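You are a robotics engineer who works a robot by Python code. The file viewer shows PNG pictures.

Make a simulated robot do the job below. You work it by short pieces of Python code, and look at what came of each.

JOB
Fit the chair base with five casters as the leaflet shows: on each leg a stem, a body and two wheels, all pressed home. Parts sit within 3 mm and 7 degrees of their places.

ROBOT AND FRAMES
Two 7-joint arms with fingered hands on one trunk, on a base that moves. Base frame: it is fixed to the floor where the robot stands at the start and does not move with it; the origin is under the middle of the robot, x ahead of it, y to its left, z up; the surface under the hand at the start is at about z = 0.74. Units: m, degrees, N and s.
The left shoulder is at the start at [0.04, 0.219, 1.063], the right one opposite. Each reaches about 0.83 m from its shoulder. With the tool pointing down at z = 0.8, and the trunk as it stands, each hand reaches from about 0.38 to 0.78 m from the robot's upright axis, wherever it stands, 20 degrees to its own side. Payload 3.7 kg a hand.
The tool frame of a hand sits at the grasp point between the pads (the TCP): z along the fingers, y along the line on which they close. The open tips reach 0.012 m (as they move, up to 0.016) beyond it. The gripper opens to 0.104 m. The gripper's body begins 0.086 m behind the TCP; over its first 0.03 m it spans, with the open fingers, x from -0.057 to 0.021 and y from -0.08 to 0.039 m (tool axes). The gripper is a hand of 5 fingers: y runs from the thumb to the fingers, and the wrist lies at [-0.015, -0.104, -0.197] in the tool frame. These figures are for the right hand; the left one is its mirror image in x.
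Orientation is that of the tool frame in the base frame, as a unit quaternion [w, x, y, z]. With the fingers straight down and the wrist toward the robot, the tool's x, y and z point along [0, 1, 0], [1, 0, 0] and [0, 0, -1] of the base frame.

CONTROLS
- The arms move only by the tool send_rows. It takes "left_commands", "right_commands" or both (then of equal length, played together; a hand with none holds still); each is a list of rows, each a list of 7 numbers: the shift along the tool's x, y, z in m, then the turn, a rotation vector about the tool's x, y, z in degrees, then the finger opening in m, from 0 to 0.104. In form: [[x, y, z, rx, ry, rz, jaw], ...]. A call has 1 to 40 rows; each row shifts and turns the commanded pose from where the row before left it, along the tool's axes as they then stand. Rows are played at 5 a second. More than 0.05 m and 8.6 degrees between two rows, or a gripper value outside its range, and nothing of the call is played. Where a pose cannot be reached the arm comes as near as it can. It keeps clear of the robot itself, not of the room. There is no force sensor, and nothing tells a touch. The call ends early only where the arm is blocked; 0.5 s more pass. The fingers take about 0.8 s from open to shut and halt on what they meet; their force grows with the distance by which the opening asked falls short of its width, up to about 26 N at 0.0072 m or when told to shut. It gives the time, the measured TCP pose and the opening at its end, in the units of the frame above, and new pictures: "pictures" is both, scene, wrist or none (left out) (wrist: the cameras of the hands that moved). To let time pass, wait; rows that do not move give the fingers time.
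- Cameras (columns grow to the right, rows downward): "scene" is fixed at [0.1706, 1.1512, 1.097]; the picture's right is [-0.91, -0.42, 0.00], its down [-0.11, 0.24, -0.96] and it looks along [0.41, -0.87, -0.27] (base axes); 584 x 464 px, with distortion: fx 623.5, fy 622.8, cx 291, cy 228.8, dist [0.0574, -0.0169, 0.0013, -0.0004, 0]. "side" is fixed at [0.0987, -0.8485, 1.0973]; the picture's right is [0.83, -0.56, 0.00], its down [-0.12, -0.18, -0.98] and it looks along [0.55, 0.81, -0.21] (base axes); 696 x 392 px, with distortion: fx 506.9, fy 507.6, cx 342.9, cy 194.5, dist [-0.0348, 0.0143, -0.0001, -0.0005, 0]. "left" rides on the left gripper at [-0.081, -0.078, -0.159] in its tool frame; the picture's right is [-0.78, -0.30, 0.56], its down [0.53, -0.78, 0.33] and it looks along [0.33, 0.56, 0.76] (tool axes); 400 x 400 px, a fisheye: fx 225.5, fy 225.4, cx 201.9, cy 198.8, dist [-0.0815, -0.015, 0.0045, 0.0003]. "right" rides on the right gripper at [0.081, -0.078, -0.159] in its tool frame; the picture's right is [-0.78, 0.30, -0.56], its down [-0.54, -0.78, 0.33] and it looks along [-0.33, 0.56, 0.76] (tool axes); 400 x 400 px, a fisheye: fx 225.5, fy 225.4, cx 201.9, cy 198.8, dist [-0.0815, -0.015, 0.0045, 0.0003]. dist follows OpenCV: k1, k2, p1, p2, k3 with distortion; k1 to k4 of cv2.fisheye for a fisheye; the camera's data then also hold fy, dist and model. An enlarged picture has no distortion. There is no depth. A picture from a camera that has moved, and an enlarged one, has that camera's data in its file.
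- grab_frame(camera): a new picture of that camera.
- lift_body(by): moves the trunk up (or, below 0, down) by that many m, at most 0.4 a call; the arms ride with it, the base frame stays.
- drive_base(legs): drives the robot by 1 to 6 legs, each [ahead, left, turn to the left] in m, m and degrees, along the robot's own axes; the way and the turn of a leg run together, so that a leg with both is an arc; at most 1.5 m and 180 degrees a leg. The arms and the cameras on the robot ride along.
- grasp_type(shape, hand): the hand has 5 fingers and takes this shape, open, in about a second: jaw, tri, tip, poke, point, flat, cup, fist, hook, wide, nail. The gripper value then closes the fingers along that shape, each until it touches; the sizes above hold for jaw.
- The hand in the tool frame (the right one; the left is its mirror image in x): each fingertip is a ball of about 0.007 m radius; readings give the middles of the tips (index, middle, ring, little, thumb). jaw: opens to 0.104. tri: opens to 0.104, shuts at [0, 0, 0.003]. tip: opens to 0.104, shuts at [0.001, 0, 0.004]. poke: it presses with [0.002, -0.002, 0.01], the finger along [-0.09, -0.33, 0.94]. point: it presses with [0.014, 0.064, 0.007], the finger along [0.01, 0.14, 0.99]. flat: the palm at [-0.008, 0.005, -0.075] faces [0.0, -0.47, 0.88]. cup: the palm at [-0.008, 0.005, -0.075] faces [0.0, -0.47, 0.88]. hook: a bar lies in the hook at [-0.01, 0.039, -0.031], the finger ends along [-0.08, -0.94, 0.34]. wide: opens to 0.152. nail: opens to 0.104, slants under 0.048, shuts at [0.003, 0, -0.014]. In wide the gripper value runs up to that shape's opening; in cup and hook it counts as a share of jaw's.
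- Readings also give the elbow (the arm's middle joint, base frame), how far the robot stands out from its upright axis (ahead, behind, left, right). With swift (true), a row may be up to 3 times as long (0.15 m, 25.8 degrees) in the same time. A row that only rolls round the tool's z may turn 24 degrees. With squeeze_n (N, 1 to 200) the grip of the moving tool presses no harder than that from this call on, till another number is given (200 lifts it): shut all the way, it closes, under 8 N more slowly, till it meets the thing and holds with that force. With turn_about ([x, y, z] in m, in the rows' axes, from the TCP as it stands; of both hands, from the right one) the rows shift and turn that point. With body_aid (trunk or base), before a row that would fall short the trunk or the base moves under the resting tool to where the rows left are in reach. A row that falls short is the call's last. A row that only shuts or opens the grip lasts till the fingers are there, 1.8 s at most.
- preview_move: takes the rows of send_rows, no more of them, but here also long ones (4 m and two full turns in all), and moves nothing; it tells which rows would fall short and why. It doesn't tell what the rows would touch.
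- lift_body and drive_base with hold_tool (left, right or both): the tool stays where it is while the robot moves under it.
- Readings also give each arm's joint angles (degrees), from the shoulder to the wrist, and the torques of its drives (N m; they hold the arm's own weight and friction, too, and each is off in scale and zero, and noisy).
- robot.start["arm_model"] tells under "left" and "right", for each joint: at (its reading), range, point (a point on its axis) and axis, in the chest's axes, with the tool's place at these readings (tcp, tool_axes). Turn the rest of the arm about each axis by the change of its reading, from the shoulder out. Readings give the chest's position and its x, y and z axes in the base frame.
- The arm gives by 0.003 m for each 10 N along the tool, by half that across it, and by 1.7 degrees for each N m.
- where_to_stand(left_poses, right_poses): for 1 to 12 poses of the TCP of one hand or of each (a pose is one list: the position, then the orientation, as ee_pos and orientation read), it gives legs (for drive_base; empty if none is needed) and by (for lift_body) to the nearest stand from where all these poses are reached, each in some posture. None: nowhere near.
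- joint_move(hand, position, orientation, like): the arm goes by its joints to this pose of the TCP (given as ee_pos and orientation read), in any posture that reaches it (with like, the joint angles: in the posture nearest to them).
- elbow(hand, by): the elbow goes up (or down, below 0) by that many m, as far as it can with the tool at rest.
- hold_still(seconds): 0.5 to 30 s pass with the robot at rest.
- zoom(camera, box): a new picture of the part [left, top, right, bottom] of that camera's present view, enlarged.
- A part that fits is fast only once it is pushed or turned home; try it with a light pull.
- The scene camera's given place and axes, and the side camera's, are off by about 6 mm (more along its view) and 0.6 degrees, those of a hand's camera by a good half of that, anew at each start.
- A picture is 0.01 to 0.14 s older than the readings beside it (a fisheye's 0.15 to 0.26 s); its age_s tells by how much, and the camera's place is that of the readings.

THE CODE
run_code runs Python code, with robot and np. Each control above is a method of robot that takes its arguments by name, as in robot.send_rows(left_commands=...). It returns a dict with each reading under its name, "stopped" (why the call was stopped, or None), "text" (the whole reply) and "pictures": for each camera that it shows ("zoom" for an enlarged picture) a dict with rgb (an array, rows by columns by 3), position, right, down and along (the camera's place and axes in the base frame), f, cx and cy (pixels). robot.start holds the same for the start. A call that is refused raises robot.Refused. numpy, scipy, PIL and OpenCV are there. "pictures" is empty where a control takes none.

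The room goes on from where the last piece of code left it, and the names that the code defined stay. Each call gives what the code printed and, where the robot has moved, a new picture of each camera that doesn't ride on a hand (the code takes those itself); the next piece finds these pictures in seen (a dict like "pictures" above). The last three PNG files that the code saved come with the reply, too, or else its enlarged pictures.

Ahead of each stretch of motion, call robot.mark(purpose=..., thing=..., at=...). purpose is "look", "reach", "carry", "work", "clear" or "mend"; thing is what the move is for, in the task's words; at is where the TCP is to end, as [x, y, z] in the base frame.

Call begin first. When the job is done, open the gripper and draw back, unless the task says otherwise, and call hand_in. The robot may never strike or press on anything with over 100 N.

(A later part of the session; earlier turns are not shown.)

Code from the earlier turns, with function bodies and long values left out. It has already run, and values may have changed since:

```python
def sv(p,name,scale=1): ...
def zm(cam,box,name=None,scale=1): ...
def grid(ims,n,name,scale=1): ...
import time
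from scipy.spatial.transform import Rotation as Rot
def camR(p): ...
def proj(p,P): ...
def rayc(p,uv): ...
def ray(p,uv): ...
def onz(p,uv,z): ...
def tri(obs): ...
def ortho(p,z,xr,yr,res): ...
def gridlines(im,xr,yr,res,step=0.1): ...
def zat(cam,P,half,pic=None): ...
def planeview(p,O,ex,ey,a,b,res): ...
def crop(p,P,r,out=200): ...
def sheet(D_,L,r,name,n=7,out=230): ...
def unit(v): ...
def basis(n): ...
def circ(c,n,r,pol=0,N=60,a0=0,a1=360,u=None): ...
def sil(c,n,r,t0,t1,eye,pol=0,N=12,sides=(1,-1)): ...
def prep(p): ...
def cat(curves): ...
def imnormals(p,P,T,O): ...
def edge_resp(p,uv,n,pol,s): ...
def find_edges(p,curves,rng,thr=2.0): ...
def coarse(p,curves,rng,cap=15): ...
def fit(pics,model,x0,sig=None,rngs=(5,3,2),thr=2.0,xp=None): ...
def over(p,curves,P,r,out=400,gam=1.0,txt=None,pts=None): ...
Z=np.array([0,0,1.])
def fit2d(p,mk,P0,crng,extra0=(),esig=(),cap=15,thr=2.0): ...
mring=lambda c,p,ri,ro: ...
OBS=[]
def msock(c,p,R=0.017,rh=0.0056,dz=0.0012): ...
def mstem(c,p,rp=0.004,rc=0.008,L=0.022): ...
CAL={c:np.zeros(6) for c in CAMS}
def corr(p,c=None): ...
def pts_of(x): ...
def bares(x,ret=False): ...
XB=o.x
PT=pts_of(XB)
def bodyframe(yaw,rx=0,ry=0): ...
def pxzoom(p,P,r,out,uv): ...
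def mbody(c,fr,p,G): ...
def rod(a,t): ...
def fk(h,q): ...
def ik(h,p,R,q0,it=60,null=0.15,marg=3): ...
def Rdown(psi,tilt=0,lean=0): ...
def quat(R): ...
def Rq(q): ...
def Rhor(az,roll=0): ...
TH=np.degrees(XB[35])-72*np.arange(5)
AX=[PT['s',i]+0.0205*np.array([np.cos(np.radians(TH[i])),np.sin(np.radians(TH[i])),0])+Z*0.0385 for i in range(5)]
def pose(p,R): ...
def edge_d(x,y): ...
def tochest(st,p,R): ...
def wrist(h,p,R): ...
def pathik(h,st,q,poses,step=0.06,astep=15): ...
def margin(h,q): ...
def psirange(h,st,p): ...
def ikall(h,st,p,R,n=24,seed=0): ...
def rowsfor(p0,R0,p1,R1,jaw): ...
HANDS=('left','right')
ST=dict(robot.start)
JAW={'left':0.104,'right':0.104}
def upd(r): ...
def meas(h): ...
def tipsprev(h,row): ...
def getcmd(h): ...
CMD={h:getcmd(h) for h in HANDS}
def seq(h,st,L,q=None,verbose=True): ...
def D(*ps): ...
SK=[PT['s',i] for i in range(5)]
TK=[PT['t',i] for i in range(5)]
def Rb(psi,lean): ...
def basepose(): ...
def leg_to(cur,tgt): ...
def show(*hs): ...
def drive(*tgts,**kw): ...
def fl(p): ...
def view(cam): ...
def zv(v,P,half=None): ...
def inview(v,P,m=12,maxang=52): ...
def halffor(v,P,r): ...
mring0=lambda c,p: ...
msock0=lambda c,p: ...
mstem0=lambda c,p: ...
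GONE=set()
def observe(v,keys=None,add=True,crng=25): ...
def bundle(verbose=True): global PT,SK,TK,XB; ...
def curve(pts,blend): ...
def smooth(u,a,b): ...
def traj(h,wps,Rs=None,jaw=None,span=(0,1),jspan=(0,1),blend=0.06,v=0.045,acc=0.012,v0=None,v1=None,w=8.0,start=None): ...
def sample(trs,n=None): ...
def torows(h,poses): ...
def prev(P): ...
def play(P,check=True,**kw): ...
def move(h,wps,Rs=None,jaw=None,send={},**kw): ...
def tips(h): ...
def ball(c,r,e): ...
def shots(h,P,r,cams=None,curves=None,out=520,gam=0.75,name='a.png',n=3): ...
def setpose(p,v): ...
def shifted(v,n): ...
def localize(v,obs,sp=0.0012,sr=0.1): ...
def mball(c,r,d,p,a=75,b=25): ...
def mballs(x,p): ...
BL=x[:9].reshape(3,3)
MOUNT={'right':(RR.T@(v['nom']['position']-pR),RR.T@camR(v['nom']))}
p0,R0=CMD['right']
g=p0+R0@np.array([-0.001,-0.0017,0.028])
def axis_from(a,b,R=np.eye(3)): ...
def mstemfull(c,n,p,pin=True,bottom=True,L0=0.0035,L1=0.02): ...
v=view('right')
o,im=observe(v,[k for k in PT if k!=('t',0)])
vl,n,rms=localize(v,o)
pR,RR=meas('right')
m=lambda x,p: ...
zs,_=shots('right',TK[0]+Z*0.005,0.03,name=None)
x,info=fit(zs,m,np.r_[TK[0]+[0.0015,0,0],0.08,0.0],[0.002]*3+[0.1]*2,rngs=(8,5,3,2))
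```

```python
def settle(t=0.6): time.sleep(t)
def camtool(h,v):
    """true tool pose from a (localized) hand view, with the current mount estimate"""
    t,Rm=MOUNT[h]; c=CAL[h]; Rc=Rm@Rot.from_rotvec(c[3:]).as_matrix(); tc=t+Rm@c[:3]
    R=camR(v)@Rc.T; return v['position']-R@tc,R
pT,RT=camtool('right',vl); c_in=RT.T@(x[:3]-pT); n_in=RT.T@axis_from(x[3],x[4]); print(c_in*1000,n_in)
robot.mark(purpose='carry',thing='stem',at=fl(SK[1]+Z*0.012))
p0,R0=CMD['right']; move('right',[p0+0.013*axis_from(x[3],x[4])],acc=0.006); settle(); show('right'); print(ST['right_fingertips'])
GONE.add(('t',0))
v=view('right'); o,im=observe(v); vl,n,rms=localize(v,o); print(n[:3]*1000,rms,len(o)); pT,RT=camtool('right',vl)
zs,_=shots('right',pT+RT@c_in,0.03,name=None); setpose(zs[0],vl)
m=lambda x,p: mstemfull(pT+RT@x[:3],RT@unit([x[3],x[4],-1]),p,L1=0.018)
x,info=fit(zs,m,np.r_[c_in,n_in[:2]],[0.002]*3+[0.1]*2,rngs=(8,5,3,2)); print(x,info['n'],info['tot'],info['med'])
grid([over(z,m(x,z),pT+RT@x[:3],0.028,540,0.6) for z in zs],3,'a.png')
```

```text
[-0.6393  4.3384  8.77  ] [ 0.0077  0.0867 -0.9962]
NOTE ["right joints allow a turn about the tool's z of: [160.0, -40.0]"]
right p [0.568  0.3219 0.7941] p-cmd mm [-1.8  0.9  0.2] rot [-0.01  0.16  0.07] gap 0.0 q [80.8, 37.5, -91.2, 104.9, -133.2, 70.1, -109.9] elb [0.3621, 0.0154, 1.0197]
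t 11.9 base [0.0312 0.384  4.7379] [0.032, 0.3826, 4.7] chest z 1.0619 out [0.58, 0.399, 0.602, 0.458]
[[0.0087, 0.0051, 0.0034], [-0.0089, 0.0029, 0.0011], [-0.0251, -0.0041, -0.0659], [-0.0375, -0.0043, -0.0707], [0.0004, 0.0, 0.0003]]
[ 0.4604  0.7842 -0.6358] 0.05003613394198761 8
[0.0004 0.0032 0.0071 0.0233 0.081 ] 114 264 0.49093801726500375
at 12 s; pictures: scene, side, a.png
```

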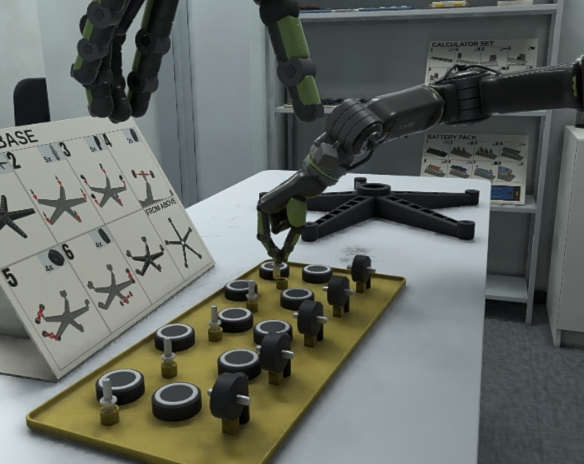

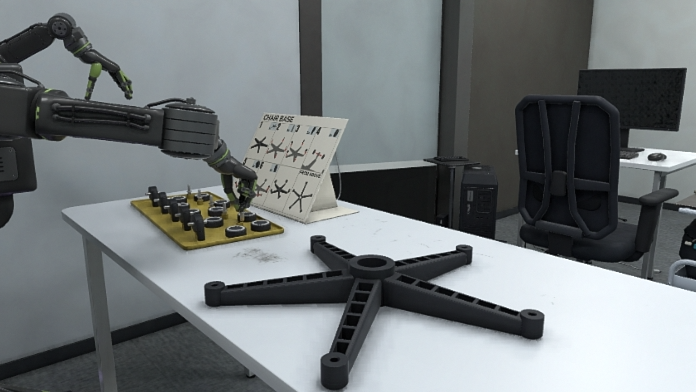

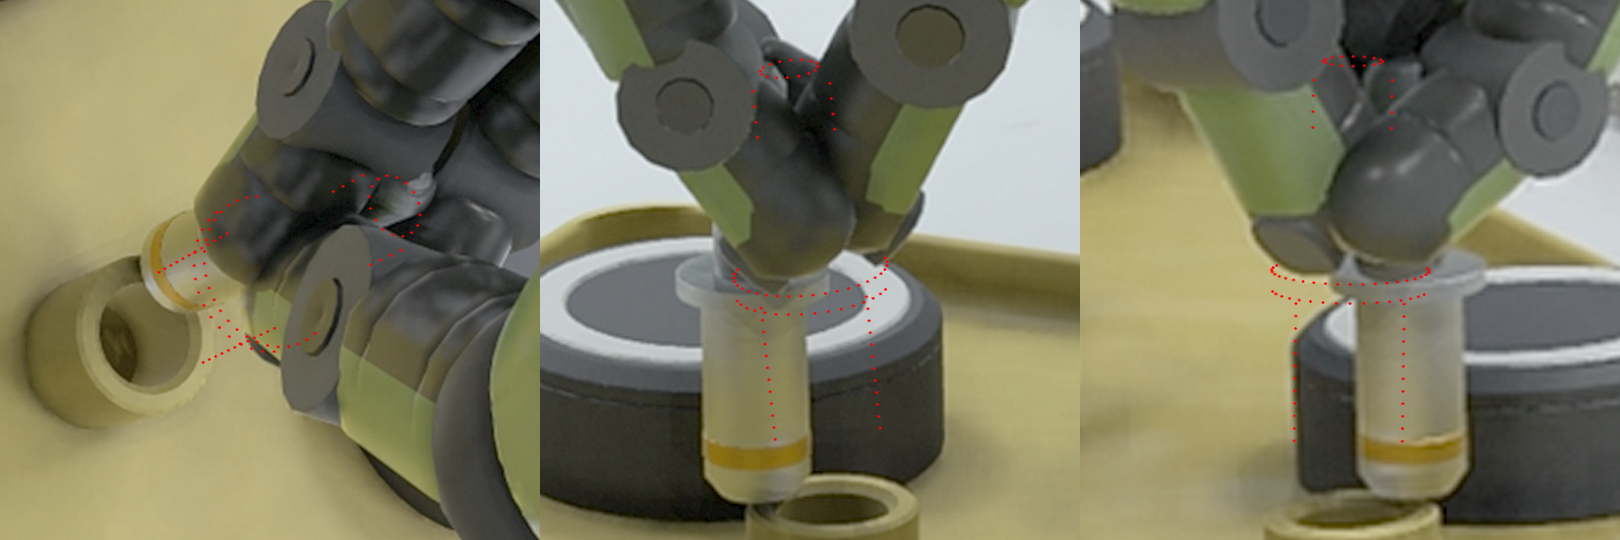

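```python
def mstemfull(c,n,p,G=(0.024,0.0018,0.0012,0.0196,0.0177),pin=False,collar=True):
    e=p['position']; L,ch,cr,g0,g1=G; w=e-c
    cv=[sil(c,n,0.0055,-L+ch+0.0005,-0.004,e,0,12),circ(c-L*n,n,0.0055-cr,0,14,-60,60,w),circ(c-g0*n,n,0.0056,0,12,-65,65,w),circ(c-g1*n,n,0.0056,0,12,-65,65,w)]
    if collar: cv+=[circ(c-0.002*n,n,0.008,0,16,-80,80,w),sil(c,n,0.008,-0.0017,-0.0003,e,0,3)]
    if pin: cv+=[circ(c+n*0.022,n,0.0028,0,16)]
    return cv
m=lambda x,p: mstemfull(pT+RT@x[:3],RT@unit([x[3],x[4],-1]),p,x[5:],collar=p['cam'] not in HANDS)
x,info=fit(zs,m,np.r_[-0.001,0.0102,0.0075,0,0,0.024,0.0018,0.0012,0.0205,0.0185],[0.002]*3+[0.1]*2+[0.001]*5,rngs=(8,5,3,2)); print(x,info['n'],info['tot'],info['med'],info['sd'])
grid([over(z,m(x,z),pT+RT@x[:3]-Z*0.008,0.022,540,0.8) for z in zs],3,'a.png')
print(robot.preview_move(right_commands=[[0,0,0,0,0,0,0]])['text'])
```

```text
[-0.0002  0.0096  0.0078 -0.0082  0.0129  0.0244  0.0018  0.0023  0.02    0.0177] 213 230 0.2572479352355469 [0.0001 0.0001 0.0001 0.0068 0.0053 0.0002 0.001  0.0002 0.0001 0.0001]
every row is in reach
right fingertips at the last pose, as now bent (base frame): [[0.572, 0.329, 0.791], [0.574, 0.312, 0.793], [0.57, 0.295, 0.86], [0.571, 0.283, 0.865], [0.569, 0.321, 0.793]]
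at 12 s; pictures: scene, side, a.png
```

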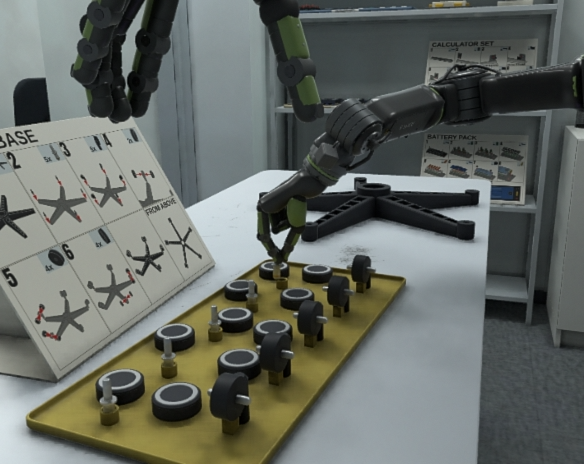

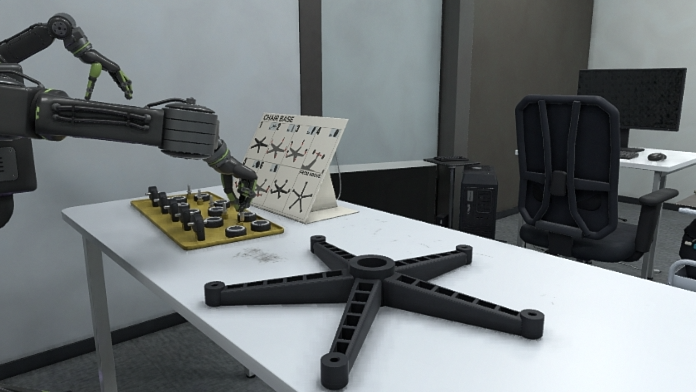

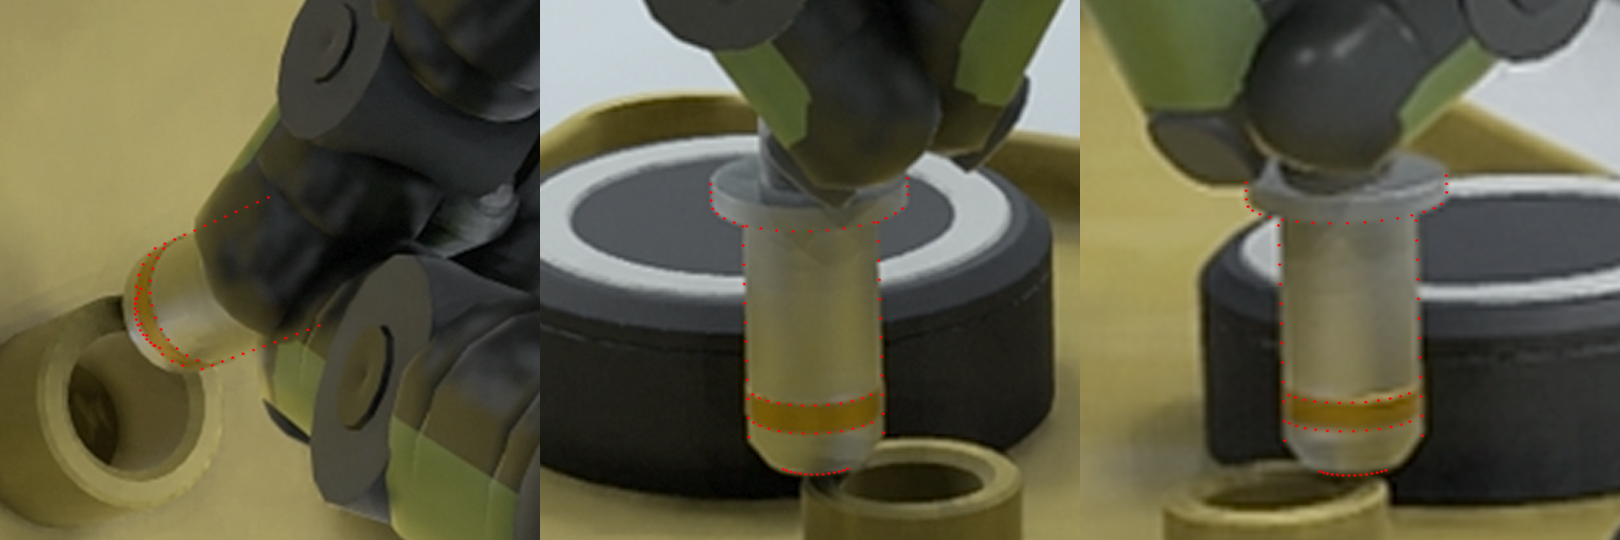

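```python
def mheld(c,n,p):
    e=p['position']; w=e-c; hand=p['cam'] in HANDS
    cv=[sil(c,n,0.0055,-0.0215,-0.013 if hand else -0.004,e,0,10),circ(c-0.020*n,n,0.0056,0,12,-65,65,w),circ(c-0.0177*n,n,0.0056,0,12,-65,65,w)]
    if hand: cv+=[circ(c-0.0224*n,n,0.0055,0,14,-70,70,w)]
    else: cv+=[circ(c-0.0241*n,n,0.0038,0,8,-50,50,w),circ(c-0.002*n,n,0.008,0,16,-80,80,w),sil(c,n,0.008,-0.0017,-0.0003,e,0,3)]
    return cv
INH={'right':x[:5].copy()}
pT0,RT0=pT,RT
Rg=Rdown(0); g=SK[1]+Z*0.030-Rg@INH['right'][:3]
p0=CMD['right'][0]
move('right',[p0+Z*0.06,np.r_[g[:2],0.855],g],Rg,span=(0.1,0.8),blend=0.045); settle(); show('right'); print(ST['right_fingertips'])
def stemlook(h,i,cams=None,name='a.png'):
    v=view(h); pT,RT=camtool(h,v); S_=SK[i]
    z=zv(v,S_+Z*0.008,halffor(v,S_,0.036)); P,e,info,cv=fit2d(z,msock0,S_,30,cap=7,thr=1.2); print('socket in hand cam',((P-S_)*1000).round(1),info['n'],info['tot'],round(info['med'],2))
    o=[(z,('s',i),proj(z,P)[0])]; o2,_=observe(v,[k for k in PT if k not in GONE and k!=('s',i)],add=False)
    vl,n,rms=localize(v,o+o2); print('localize',(n[:3]*1000).round(1),np.degrees(n[3:]).round(2),round(rms,2),[k for _,k,_ in o2]); setpose(z,vl); pT,RT=camtool(h,vl)
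    OBS.extend([({kk:vv for kk,vv in q.items() if kk not in ('g','gl','rgb')},k,uv) for q,k,uv in o+o2])
    zs=[z]+shots(h,S_+Z*0.012,0.03,cams=cams or ('scene','side'),name=None)[0]
    return zs,pT,RT
zs,pT,RT=stemlook('right',1)
m=lambda x,p: mheld(pT+RT@x[:3],RT@unit([x[3],x[4],-1]),p)
x,info=fit(zs,m,INH['right'],[0.002]*3+[0.1]*2,rngs=(10,6,3,2)); print(x,info['n'],info['tot'],info['med'],info['sd'])
c=pT+RT@x[:3]; n=RT@unit([x[3],x[4],-1]); print('tip-socket mm',((c-0.024*n-SK[1])*1000).round(2),'axis',n)
grid([over(z,m(x,z)+msock0(SK[1],z),SK[1]+Z*0.012,0.03,540,0.8) for z in zs],3,'a.png')
```

```text
NOTE ["right joints allow a turn about the tool's z of: [130.0, -10.0]"]
right p [0.6288 0.0528 0.8155] p-cmd mm [-0.7  0.   0.8] rot [ 0.   -0.16 -0.16] gap 0.0 q [80.8, 64.5, -87.0, 90.7, -116.8, 54.0, -140.6] elb [0.2611, -0.0962, 1.0419]
t 15.1 base [0.0315 0.383  4.7437] [0.032, 0.3826, 4.7] chest z 1.0649 out [0.615, 0.398, 0.601, 0.561]
[[0.0077, 0.004, 0.001], [-0.0089, 0.0029, 0.0011], [-0.0251, -0.0041, -0.0659], [-0.0375, -0.0043, -0.0707], [0.0004, 0.0, 0.0003]]
socket in hand cam [ 0.1  0.9 -0.3] 88 116 0.43
localize [-0.1 -0.9  0.3] [-0.  0. -0.] 0.01 []
[ 0.0003  0.0104  0.008  -0.0045  0.0068] 203 206 0.24911965350856313 [0.0001 0.0001 0.     0.0061 0.0054]
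tip-socket mm [-0.66  1.06  6.01] axis [ 0.0018 -0.0043  1.    ]
at 15 s; pictures: scene, side, a.png
```

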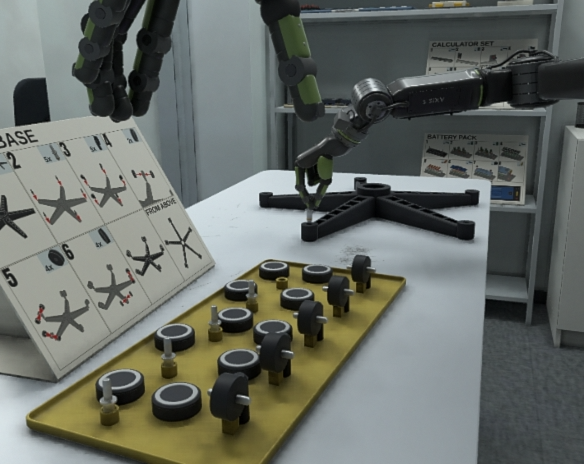

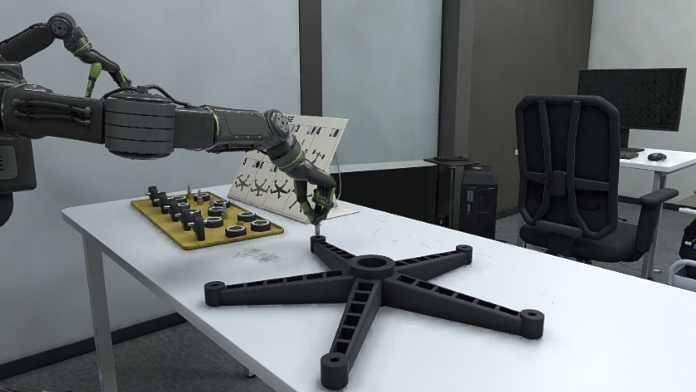

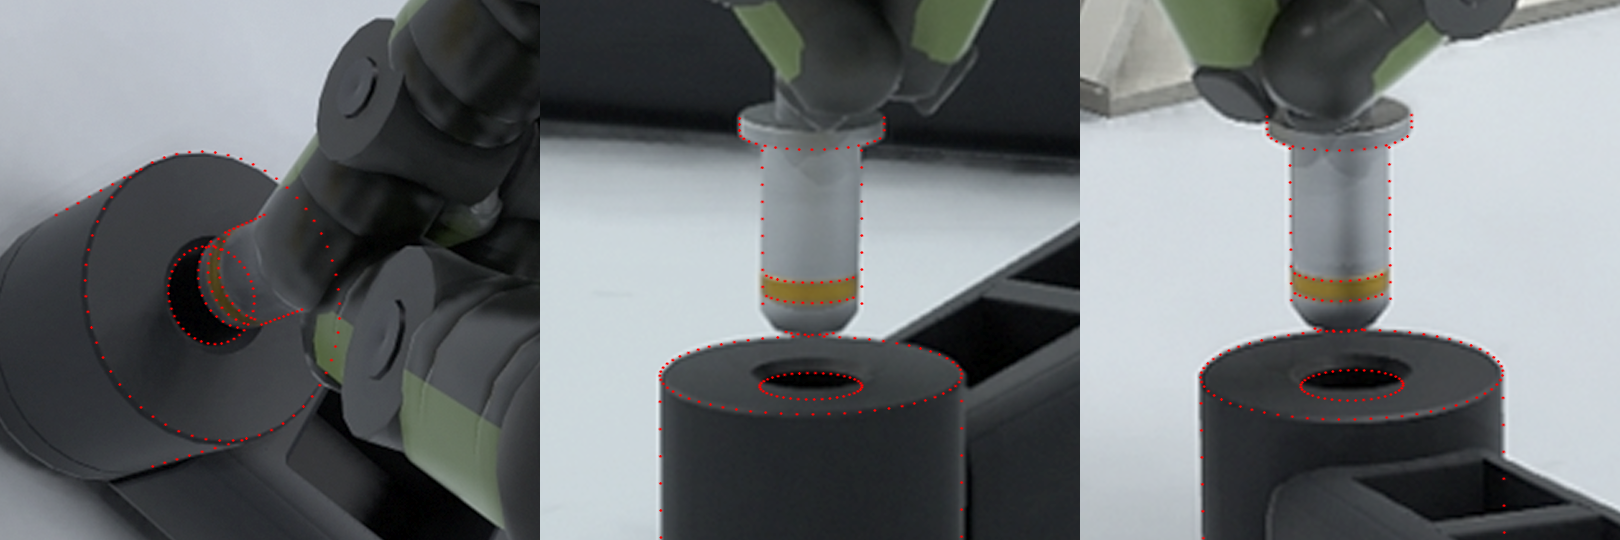

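```python
robot.mark(purpose='work',thing='stem',at=fl(CMD['right'][0]-Z*0.03))
tq0=np.array(ST['right_joint torques'])
d=SK[1]-(c-0.024*n); p0,R0=CMD['right']
move('right',[p0+[d[0],d[1],-0.003],p0+[d[0],d[1],d[2]-0.022-0.002]],v=0.008,acc=0.004,blend=0.002); settle(); show('right'); print(ST['right_fingertips'],np.array(ST['right_joint torques'])-tq0)
def mseat(c,p): e=p['position']; return [circ(c-0.002*Z,Z,0.008,0,20,-80,80,e-c),circ(c,Z,0.008,0,20,-80,80,e-c),sil(c,Z,0.008,-0.0017,-0.0003,e,0,3)]
zs,_=shots('right',SK[1]+Z*0.006,0.024,curves=lambda z:mseat(SK[1]+Z*0.002,z)+msock0(SK[1],z)[:1])
```

```text
NOTE ["right joints allow a turn about the tool's z of: [130.0, -10.0]"]
right p [0.6302 0.0512 0.7933] p-cmd mm [ 0.  -0.5  8.6] rot [ 0.08 -0.73 -0.  ] gap 0.0 q [78.0, 63.9, -87.6, 89.3, -118.9, 50.3, -139.4] elb [0.2642, -0.0938, 1.0315]
t 16.4 base [0.0287 0.3837 4.7322] [0.032, 0.3826, 4.7] chest z 1.0652 out [0.616, 0.399, 0.602, 0.557]
[[0.0079, 0.0026, 0.0023], [-0.0091, 0.0021, 0.0008], [-0.0251, -0.0041, -0.0659], [-0.0375, -0.0043, -0.0707], [0.0004, 0.0, 0.0003]] [-6.53  0.4  -5.74  0.04  0.62  0.6  -0.06]
at 16 s; pictures: scene, side, a.png
```

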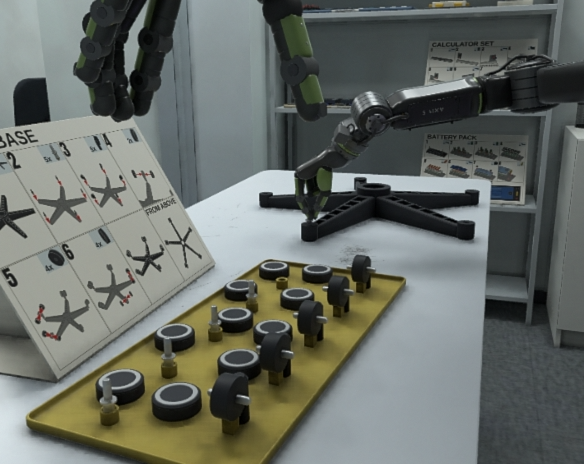

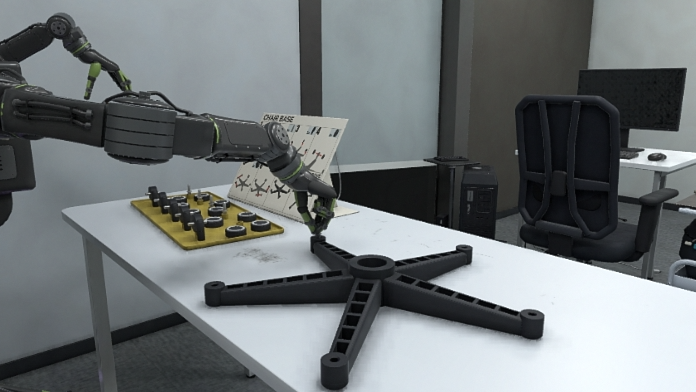

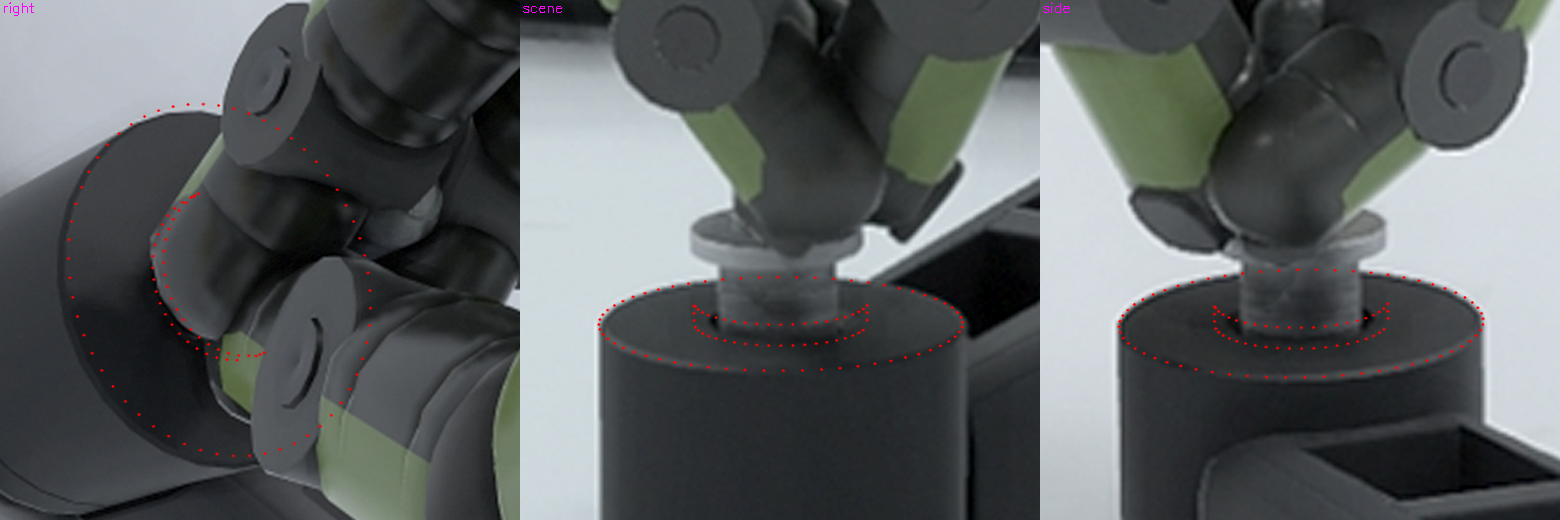

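```python
def wrench(h,dtau):
    pp,RR,P,A=fk(h,np.array(ST[h+'_joint angles'])); Jv=np.cross(A,pp-P); Rc=np.array(ST['chest axes']).T
    F=np.linalg.lstsq(Jv,-np.array(dtau),rcond=None)[0]; return Rc@F, Jv@(Rc.T@Z)
F,jz=wrench('right',np.array(ST['right_joint torques'])-tq0); print(F,jz)
x2,info=fit(zs[1:],lambda x,p: mseat(x,p)+[sil(x,Z,0.0055,-0.008,-0.004,p['position'],0,6)],SK[1]+Z*0.009,[0.002]*3,rngs=(6,3,2)); print((x2-SK[1])*1000,info['med'])
```

```text
[ 2.15    0.4348 11.573 ] [ 0.5321  0.0329  0.408   0.0265 -0.0406 -0.0896  0.0093]
[0.1651 0.5038 9.3438] 0.26942845770576834
at 16 s; pictures: none, as the robot has not moved
```

```python
p0,R0=CMD['right']
move('right',[p0-Z*0.006],v=0.003,acc=0.003); settle(); show('right'); print(ST['right_fingertips'],wrench('right',np.array(ST['right_joint torques'])-tq0)[0])
zs,_=shots('right',SK[1]+Z*0.006,0.024,curves=lambda z:mseat(SK[1]+Z*0.002,z)+msock0(SK[1],z)[:1])
```

```text
NOTE ["right joints allow a turn about the tool's z of: [130.0, -10.0]"]
right p [0.6303 0.0527 0.7907] p-cmd mm [ 0.1  1.  12. ] rot [ 0.08 -1.22 -0.  ] gap 0.0 q [77.6, 63.8, -87.6, 89.1, -119.4, 49.7, -139.1] elb [0.2646, -0.0931, 1.0334]
t 17.2 base [0.0275 0.3834 4.7322] [0.0319, 0.3826, 4.7] chest z 1.0655 out [0.616, 0.399, 0.602, 0.557]
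[[0.0079, 0.0026, 0.0023], [-0.0091, 0.0021, 0.0008], [-0.0251, -0.0041, -0.0659], [-0.0375, -0.0043, -0.0707], [0.0004, 0.0, 0.0003]] [ 1.6043 -0.0804 18.6361]
at 17 s; pictures: scene, side, a.png
```

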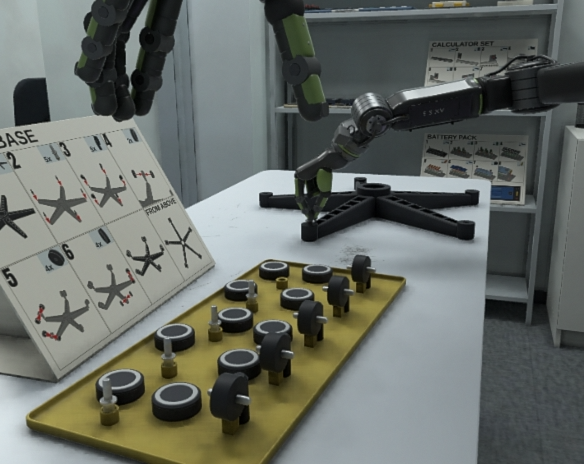

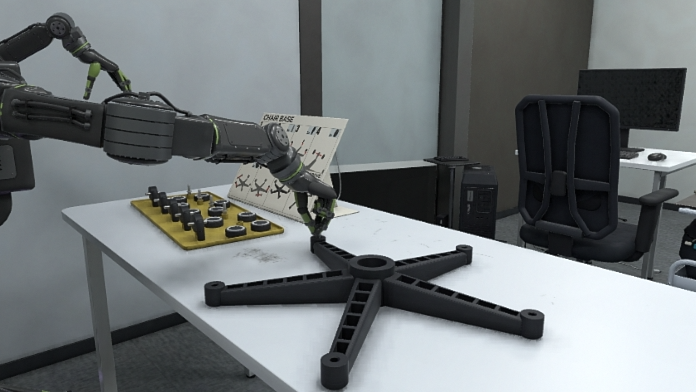

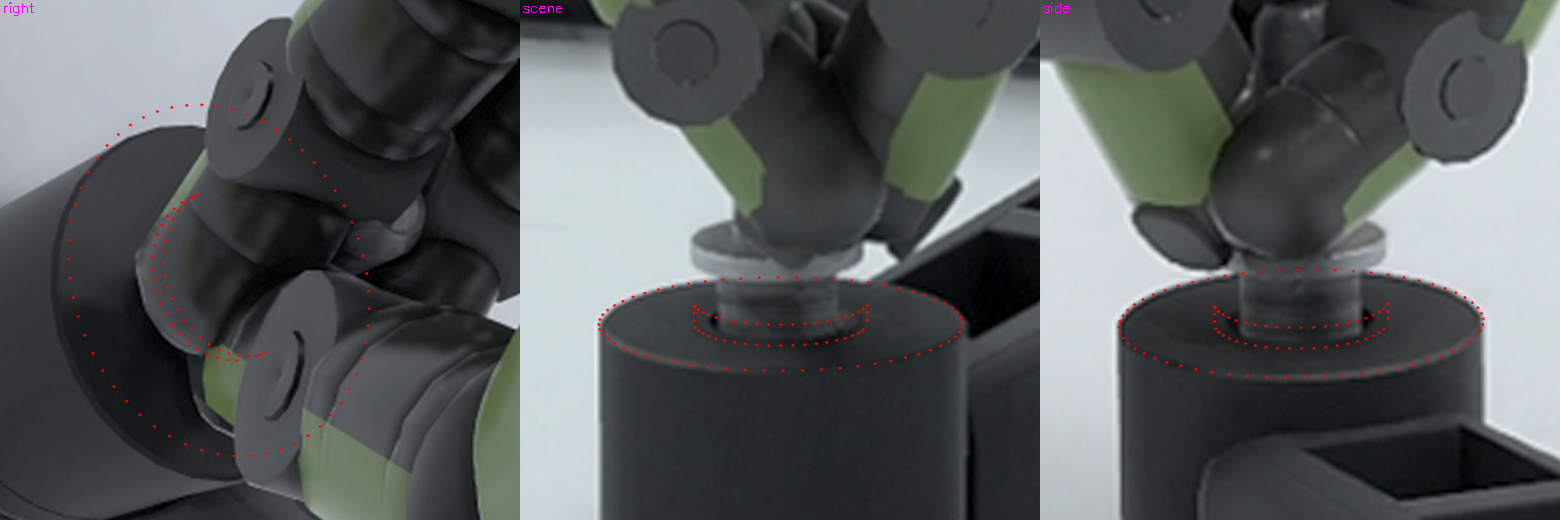

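```python
p0,R0=CMD['right']
move('right',[p0-Z*0.007],v=0.003,acc=0.003); settle(); show('right'); print(ST['right_fingertips'],wrench('right',np.array(ST['right_joint torques'])-tq0)[0])
zs,_=shots('right',SK[1]+Z*0.006,0.024,curves=lambda z:mseat(SK[1]+Z*0.002,z)+msock0(SK[1],z)[:1])
```

```text
NOTE ["right joints allow a turn about the tool's z of: [130.0, -10.0]"]
right p [0.63   0.0533 0.7844] p-cmd mm [-0.2  1.6 12.7] rot [ 0.16 -1.13 -0.16] gap 0.0 q [76.9, 63.7, -87.7, 89.0, -120.0, 49.0, -138.5] elb [0.2658, -0.0929, 1.0306]
t 18.0 base [0.0278 0.3834 4.7437] [0.032, 0.3826, 4.7] chest z 1.0655 out [0.615, 0.399, 0.602, 0.557]
[[0.0079, 0.0026, 0.0023], [-0.0091, 0.0021, 0.0008], [-0.0251, -0.0041, -0.0659], [-0.0375, -0.0043, -0.0707], [0.0004, 0.0, 0.0003]] [ 1.8922 -2.1152 20.2658]
at 18 s; pictures: scene, side, a.png
```

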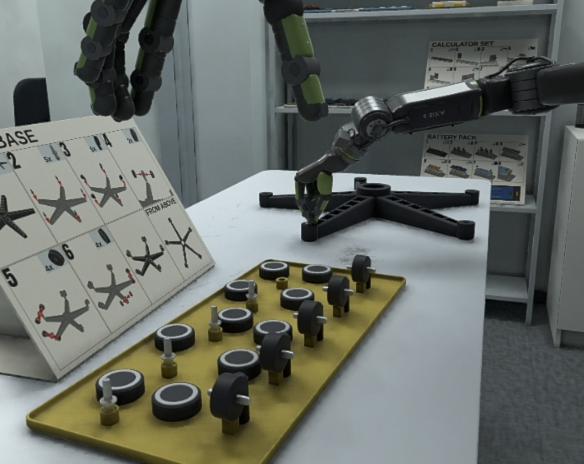

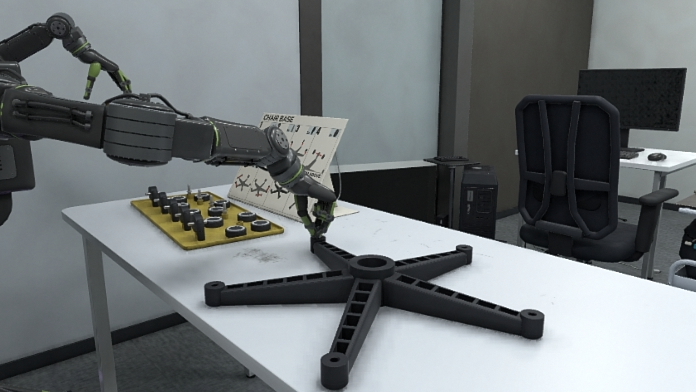

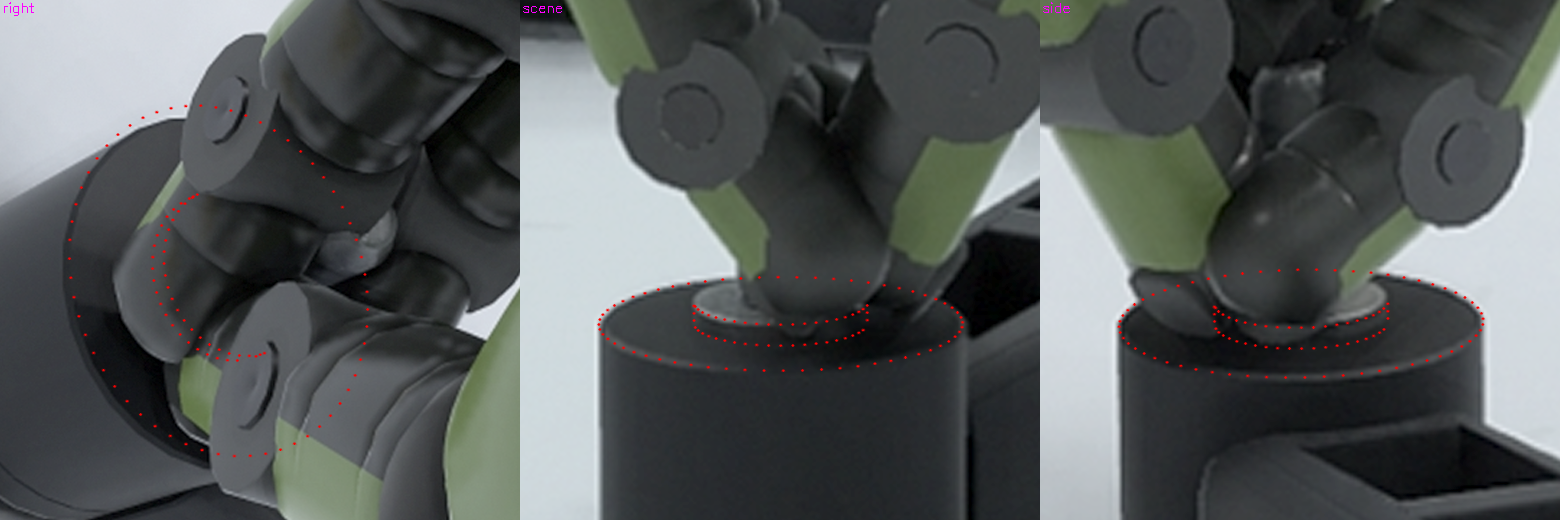

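```python
p0,R0=CMD['right']
move('right',[p0+Z*0.0165],v=0.008,acc=0.005); settle(); show('right'); print(ST['right_fingertips'],wrench('right',np.array(ST['right_joint torques'])-tq0)[0])
zs,_=shots('right',SK[1]+Z*0.0,0.04,curves=lambda z:mseat(SK[1]+Z*0.002,z)+msock0(SK[1],z)[:1])
```

```text
NOTE ["right joints allow a turn about the tool's z of: [130.0, -10.0]"]
right p [0.6298 0.0516 0.7873] p-cmd mm [-0.4 -0.1 -0.9] rot [-0.24  0.08 -0.  ] gap 0.0 q [77.6, 63.7, -87.5, 89.1, -118.8, 50.8, -139.6] elb [0.2638, -0.0922, 1.033]
t 19.0 base [0.0318 0.3814 4.7551] [0.032, 0.3827, 4.8] chest z 1.0651 out [0.616, 0.398, 0.601, 0.558]
[[0.0078, 0.0038, 0.0021], [-0.0088, 0.0036, 0.0016], [-0.0251, -0.0041, -0.0659], [-0.0375, -0.0043, -0.0707], [0.0004, 0.0, 0.0003]] [ 1.3786  1.4909 -3.9326]
at 19 s; pictures: scene, side, a.png
```

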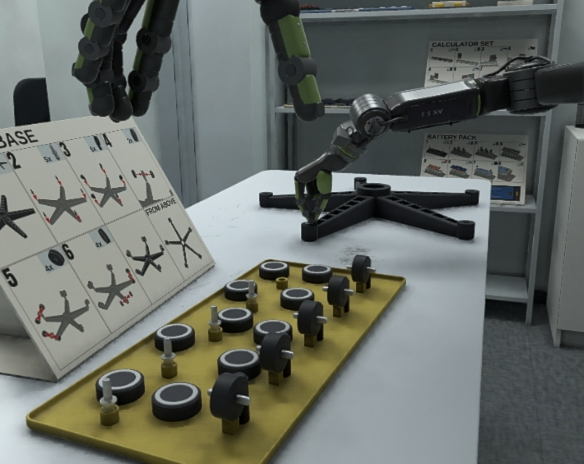

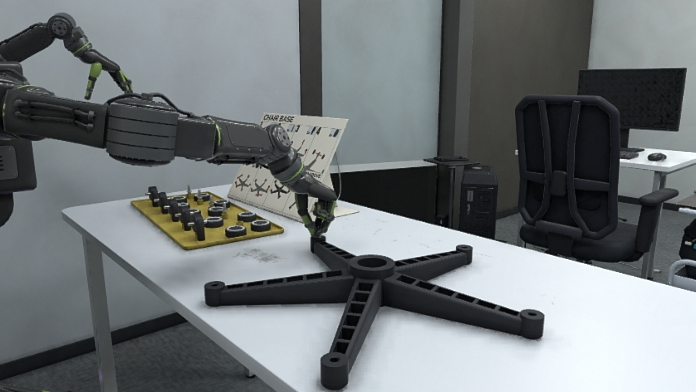

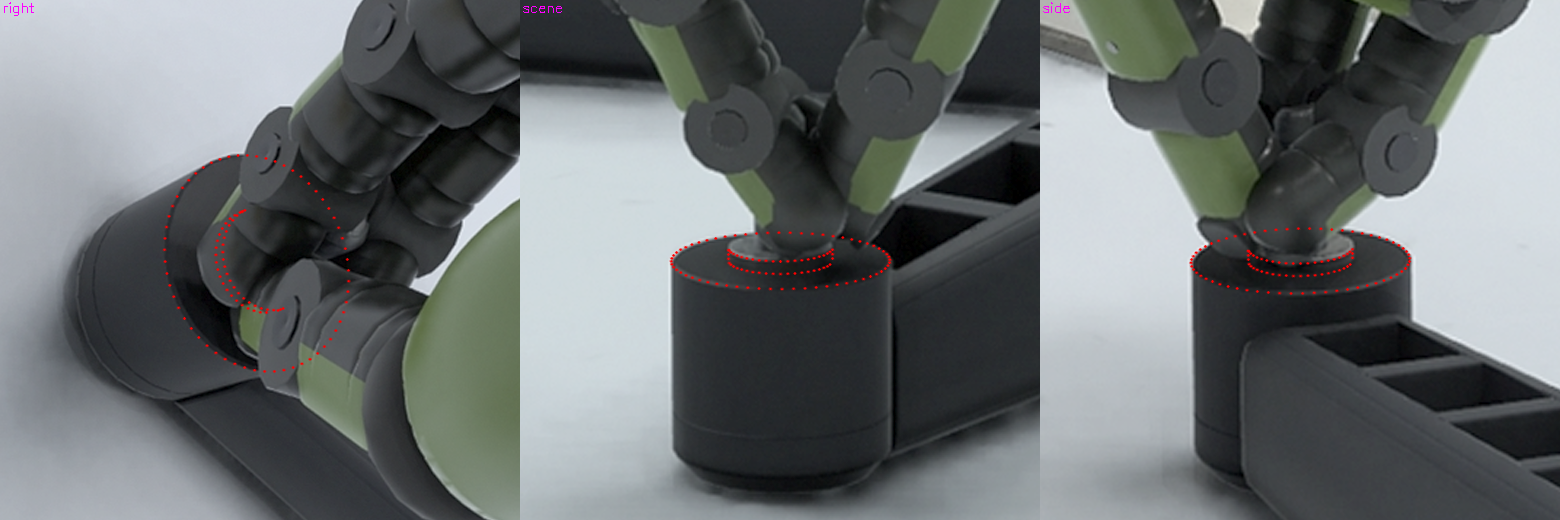

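```python
robot.mark(purpose='clear',thing='stem',at=fl(CMD['right'][0]+Z*0.03))
p0,R0=CMD['right']
play({'right':[(p0,R0,j) for j in (0.005,0.010,0.015,0.021,0.028)]}); settle(); show('right'); print(ST['right_fingertips'])
mtop=lambda c,p:[circ(c,Z,0.0168,0,60),sil(c,Z,0.0168,-0.025,-0.003,p['position'],1,8)]
def basefit(cams=('scene','side'),idx=range(5),x0=None,name=None,extra=None):
    """planar pose of the chair base from the socket bosses"""
    pics=[]
    for cam in cams:
        v=view(cam)
        for i in idx:
            if inview(v,SK[i]): z=zv(v,SK[i]); z['i']=i; pics.append(z)
    def sk(x,i): a=x[2]-i*2*np.pi/5; return np.array([x[0]+XB[34]*np.cos(a),x[1]+XB[34]*np.sin(a),XB[36]])
    x0=np.array(BASE if x0 is None else x0)
    x,info=fit(pics,lambda x,p:mtop(sk(x,p['i']),p),x0,[0.005,0.005,0.02],rngs=(14,8,4,2),thr=1.5)
    if name: grid([over(p,mtop(sk(x,p['i']),p),sk(x,p['i'])+Z*0.012,0.04,320,0.7) for p in pics],5,name)
    print('base moved mm/deg',((x[:2]-x0[:2])*1000).round(2),np.degrees(x[2]-x0[2]).round(3),'n',info['n'],info['tot'],round(info['med'],2)); return x
BASE=np.array([XB[32],XB[33],XB[35]])
b=basefit(name='b.png')
zs,_=shots('right',SK[1]+Z*0.01,0.04,curves=lambda z:mstem0(SK[1]+Z*0.002,z)+msock0(SK[1],z)[:1])
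```

```text
NOTE ["right joints allow a turn about the tool's z of: [130.0, -10.0]"]
right p [0.6296 0.0509 0.7893] p-cmd mm [-0.6 -0.8  1.1] rot [-0.24  0.08 -0.08] gap 0.0307 q [77.7, 63.8, -87.5, 89.2, -118.9, 50.8, -139.5] elb [0.2638, -0.0922, 1.033]
t 21.7 base [0.0313 0.3813 4.7379] [0.032, 0.3827, 4.7] chest z 1.0652 out [0.63, 0.398, 0.601, 0.558]
[[0.0091, 0.0243, 0.0037], [-0.0086, 0.0245, 0.0034], [-0.0251, -0.0066, -0.0548], [-0.0359, -0.0088, -0.0619], [-0.0003, -0.0218, 0.0028]]
base moved mm/deg [3.23 0.41] -2.029 n 529 760 0.37
at 22 s; pictures: scene, side, b.png, a.png
```

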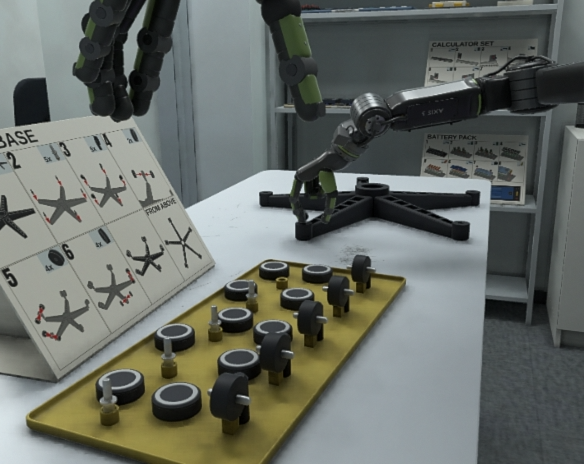

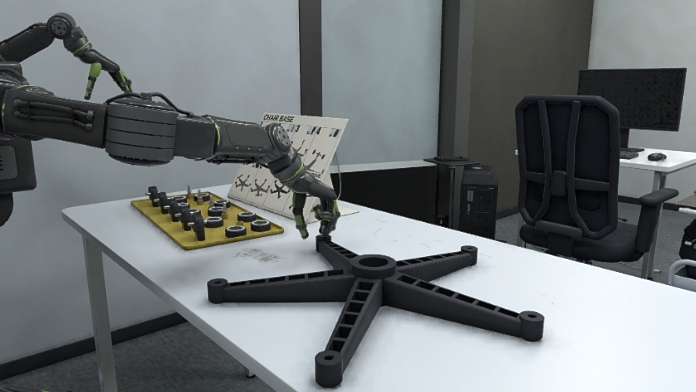

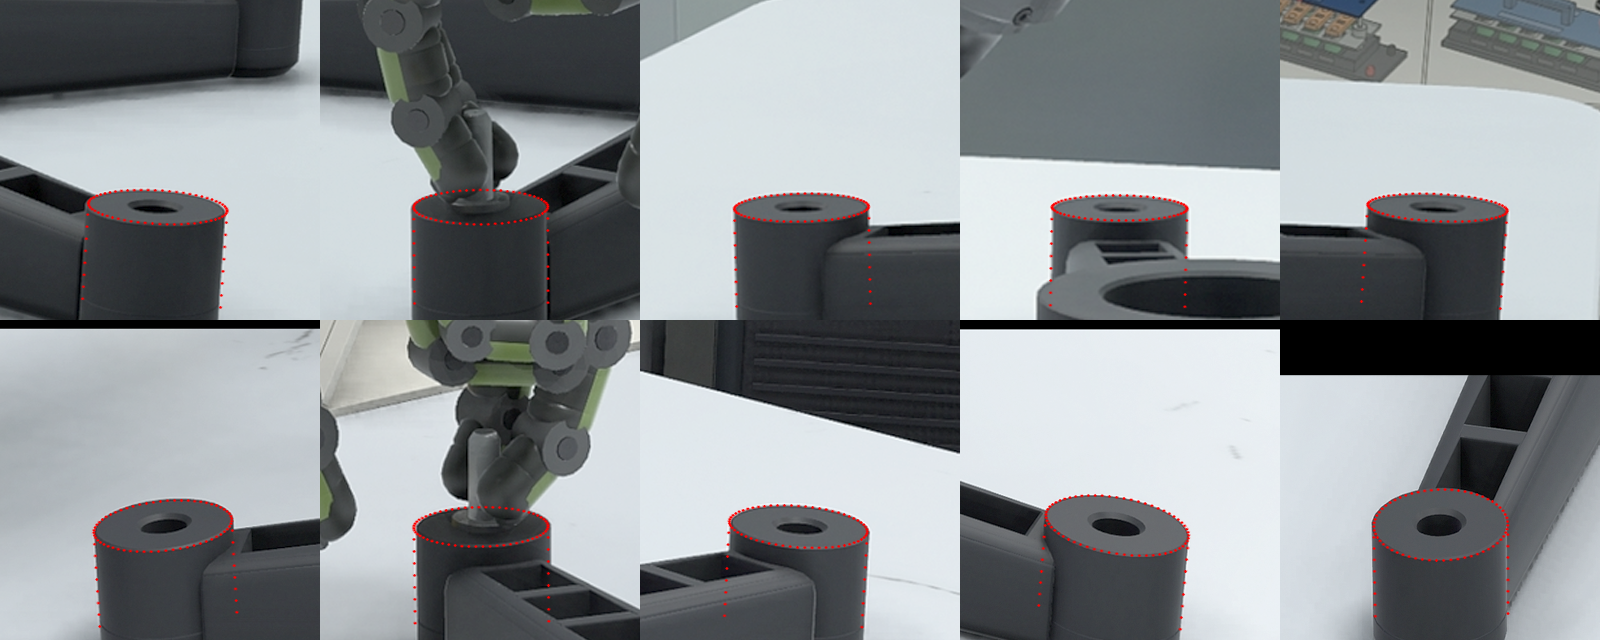

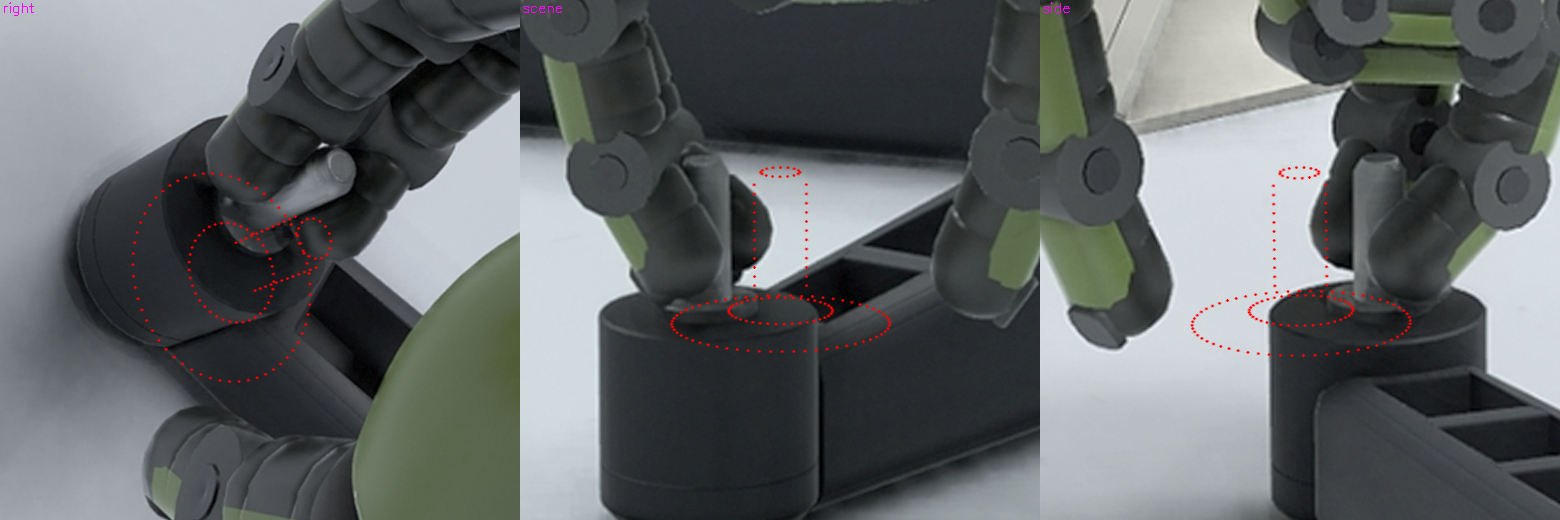

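```python
def setbase(b):
    global BASE,SK,TH,AX
    BASE=np.array(b); TH=np.degrees(b[2])-72*np.arange(5)
    SK=[np.array([b[0]+XB[34]*np.cos(np.radians(t)),b[1]+XB[34]*np.sin(np.radians(t)),XB[36]]) for t in TH]
    for i in range(5): PT['s',i]=SK[i]
    AX=[SK[i]+0.0205*np.array([np.cos(np.radians(TH[i])),np.sin(np.radians(TH[i])),0])+Z*0.0385 for i in range(5)]
bundle(); OBS0=list(OBS); BASE=np.array([XB[32],XB[33],XB[35]])+(b-BASE)
robot.mark(purpose='clear',thing='stem',at=fl(CMD['right'][0]+Z*0.05))
p0,R0=CMD['right']
play({'right':[(p0+Z*z,R0,0.028) for z in (0.002,0.005,0.008,0.011,0.014,0.018,0.024,0.034,0.045,0.05)]}); settle()
setbase(BASE); setbase(basefit(name='b.png')); 
r=upd(robot.grasp_type(shape='tip',hand='right')); JAW['right']=0.104; show('right'); print(ST['right_fingertips'])
zs,_=shots('right',SK[1]+Z*0.01,0.03,curves=lambda z:mstem0(SK[1]+Z*0.002,z)+msock0(SK[1],z)[:1])
```

```text
scene [3.21 0.54 7.27] [ 0.121 -0.033  0.607]
side [ 1.21 -4.92  0.46] [ 0.06  -0.093  0.095]
left [ 0.42 -0.56 -0.25] [-0.137  0.118  0.066]
right [-0.4  -0.84  1.44] [ 0.241 -0.098  0.113]
('left', 0) [0.54 0.31 0.18] [ 0.059 -0.033  0.044]
('left', 1) [-0.49 -0.42 -0.16] [-0.063  0.055 -0.044]
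('right', 0) [-0.62  0.27 -0.28] [-0.015 -0.004 -0.046]
('right', 2) [ 0.3 -0.4  0.6] [0.037 0.057 0.072]
('right', 3) [-0.04  1.21 -0.31] [ 0.048 -0.023  0.005]
('right', 10) [ 0.62 -0.51 -0.38] [-0.055 -0.02  -0.006]
('right', 14) [-0.03  0.41  0.06] [ 0.027 -0.027 -0.015]
('right', 18) [-0.26 -0.82  0.22] [-0.009  0.002 -0.002]
rms 0.062 max 0.49 shift mm [ 0.09 -0.18  0.92] spacing 0.3995 base [ 0.59   -0.2041  0.2618  2.6384  0.7778]
sd [1.34 1.42 1.36 1.47 1.59 1.36 1.31 1.31 1.3 ]
NOTE ["right joints allow a turn about the tool's z of: [140.0, -10.0]"]
base moved mm/deg [0.04 0.24] -0.061 n 701 760 0.37
right p [0.6287 0.0523 0.8378] p-cmd mm [-1.5  0.6 -0.4] rot [-0.16  0.16 -0.  ] gap 0.0916 q [82.3, 64.9, -84.9, 91.0, -114.8, 57.2, -142.6] elb [0.2606, -0.0966, 1.047]
t 25.0 base [0.0316 0.3814 4.7437] [0.032, 0.3826, 4.7] chest z 1.0652 out [0.636, 0.398, 0.601, 0.562]
[[0.0007, 0.0575, 0.0022], [-0.0085, -0.0028, -0.0427], [-0.0251, -0.0066, -0.0548], [-0.0359, -0.0088, -0.0619], [0.0004, -0.0596, 0.0019]]
at 25 s; pictures: scene, side, b.png, a.png
```

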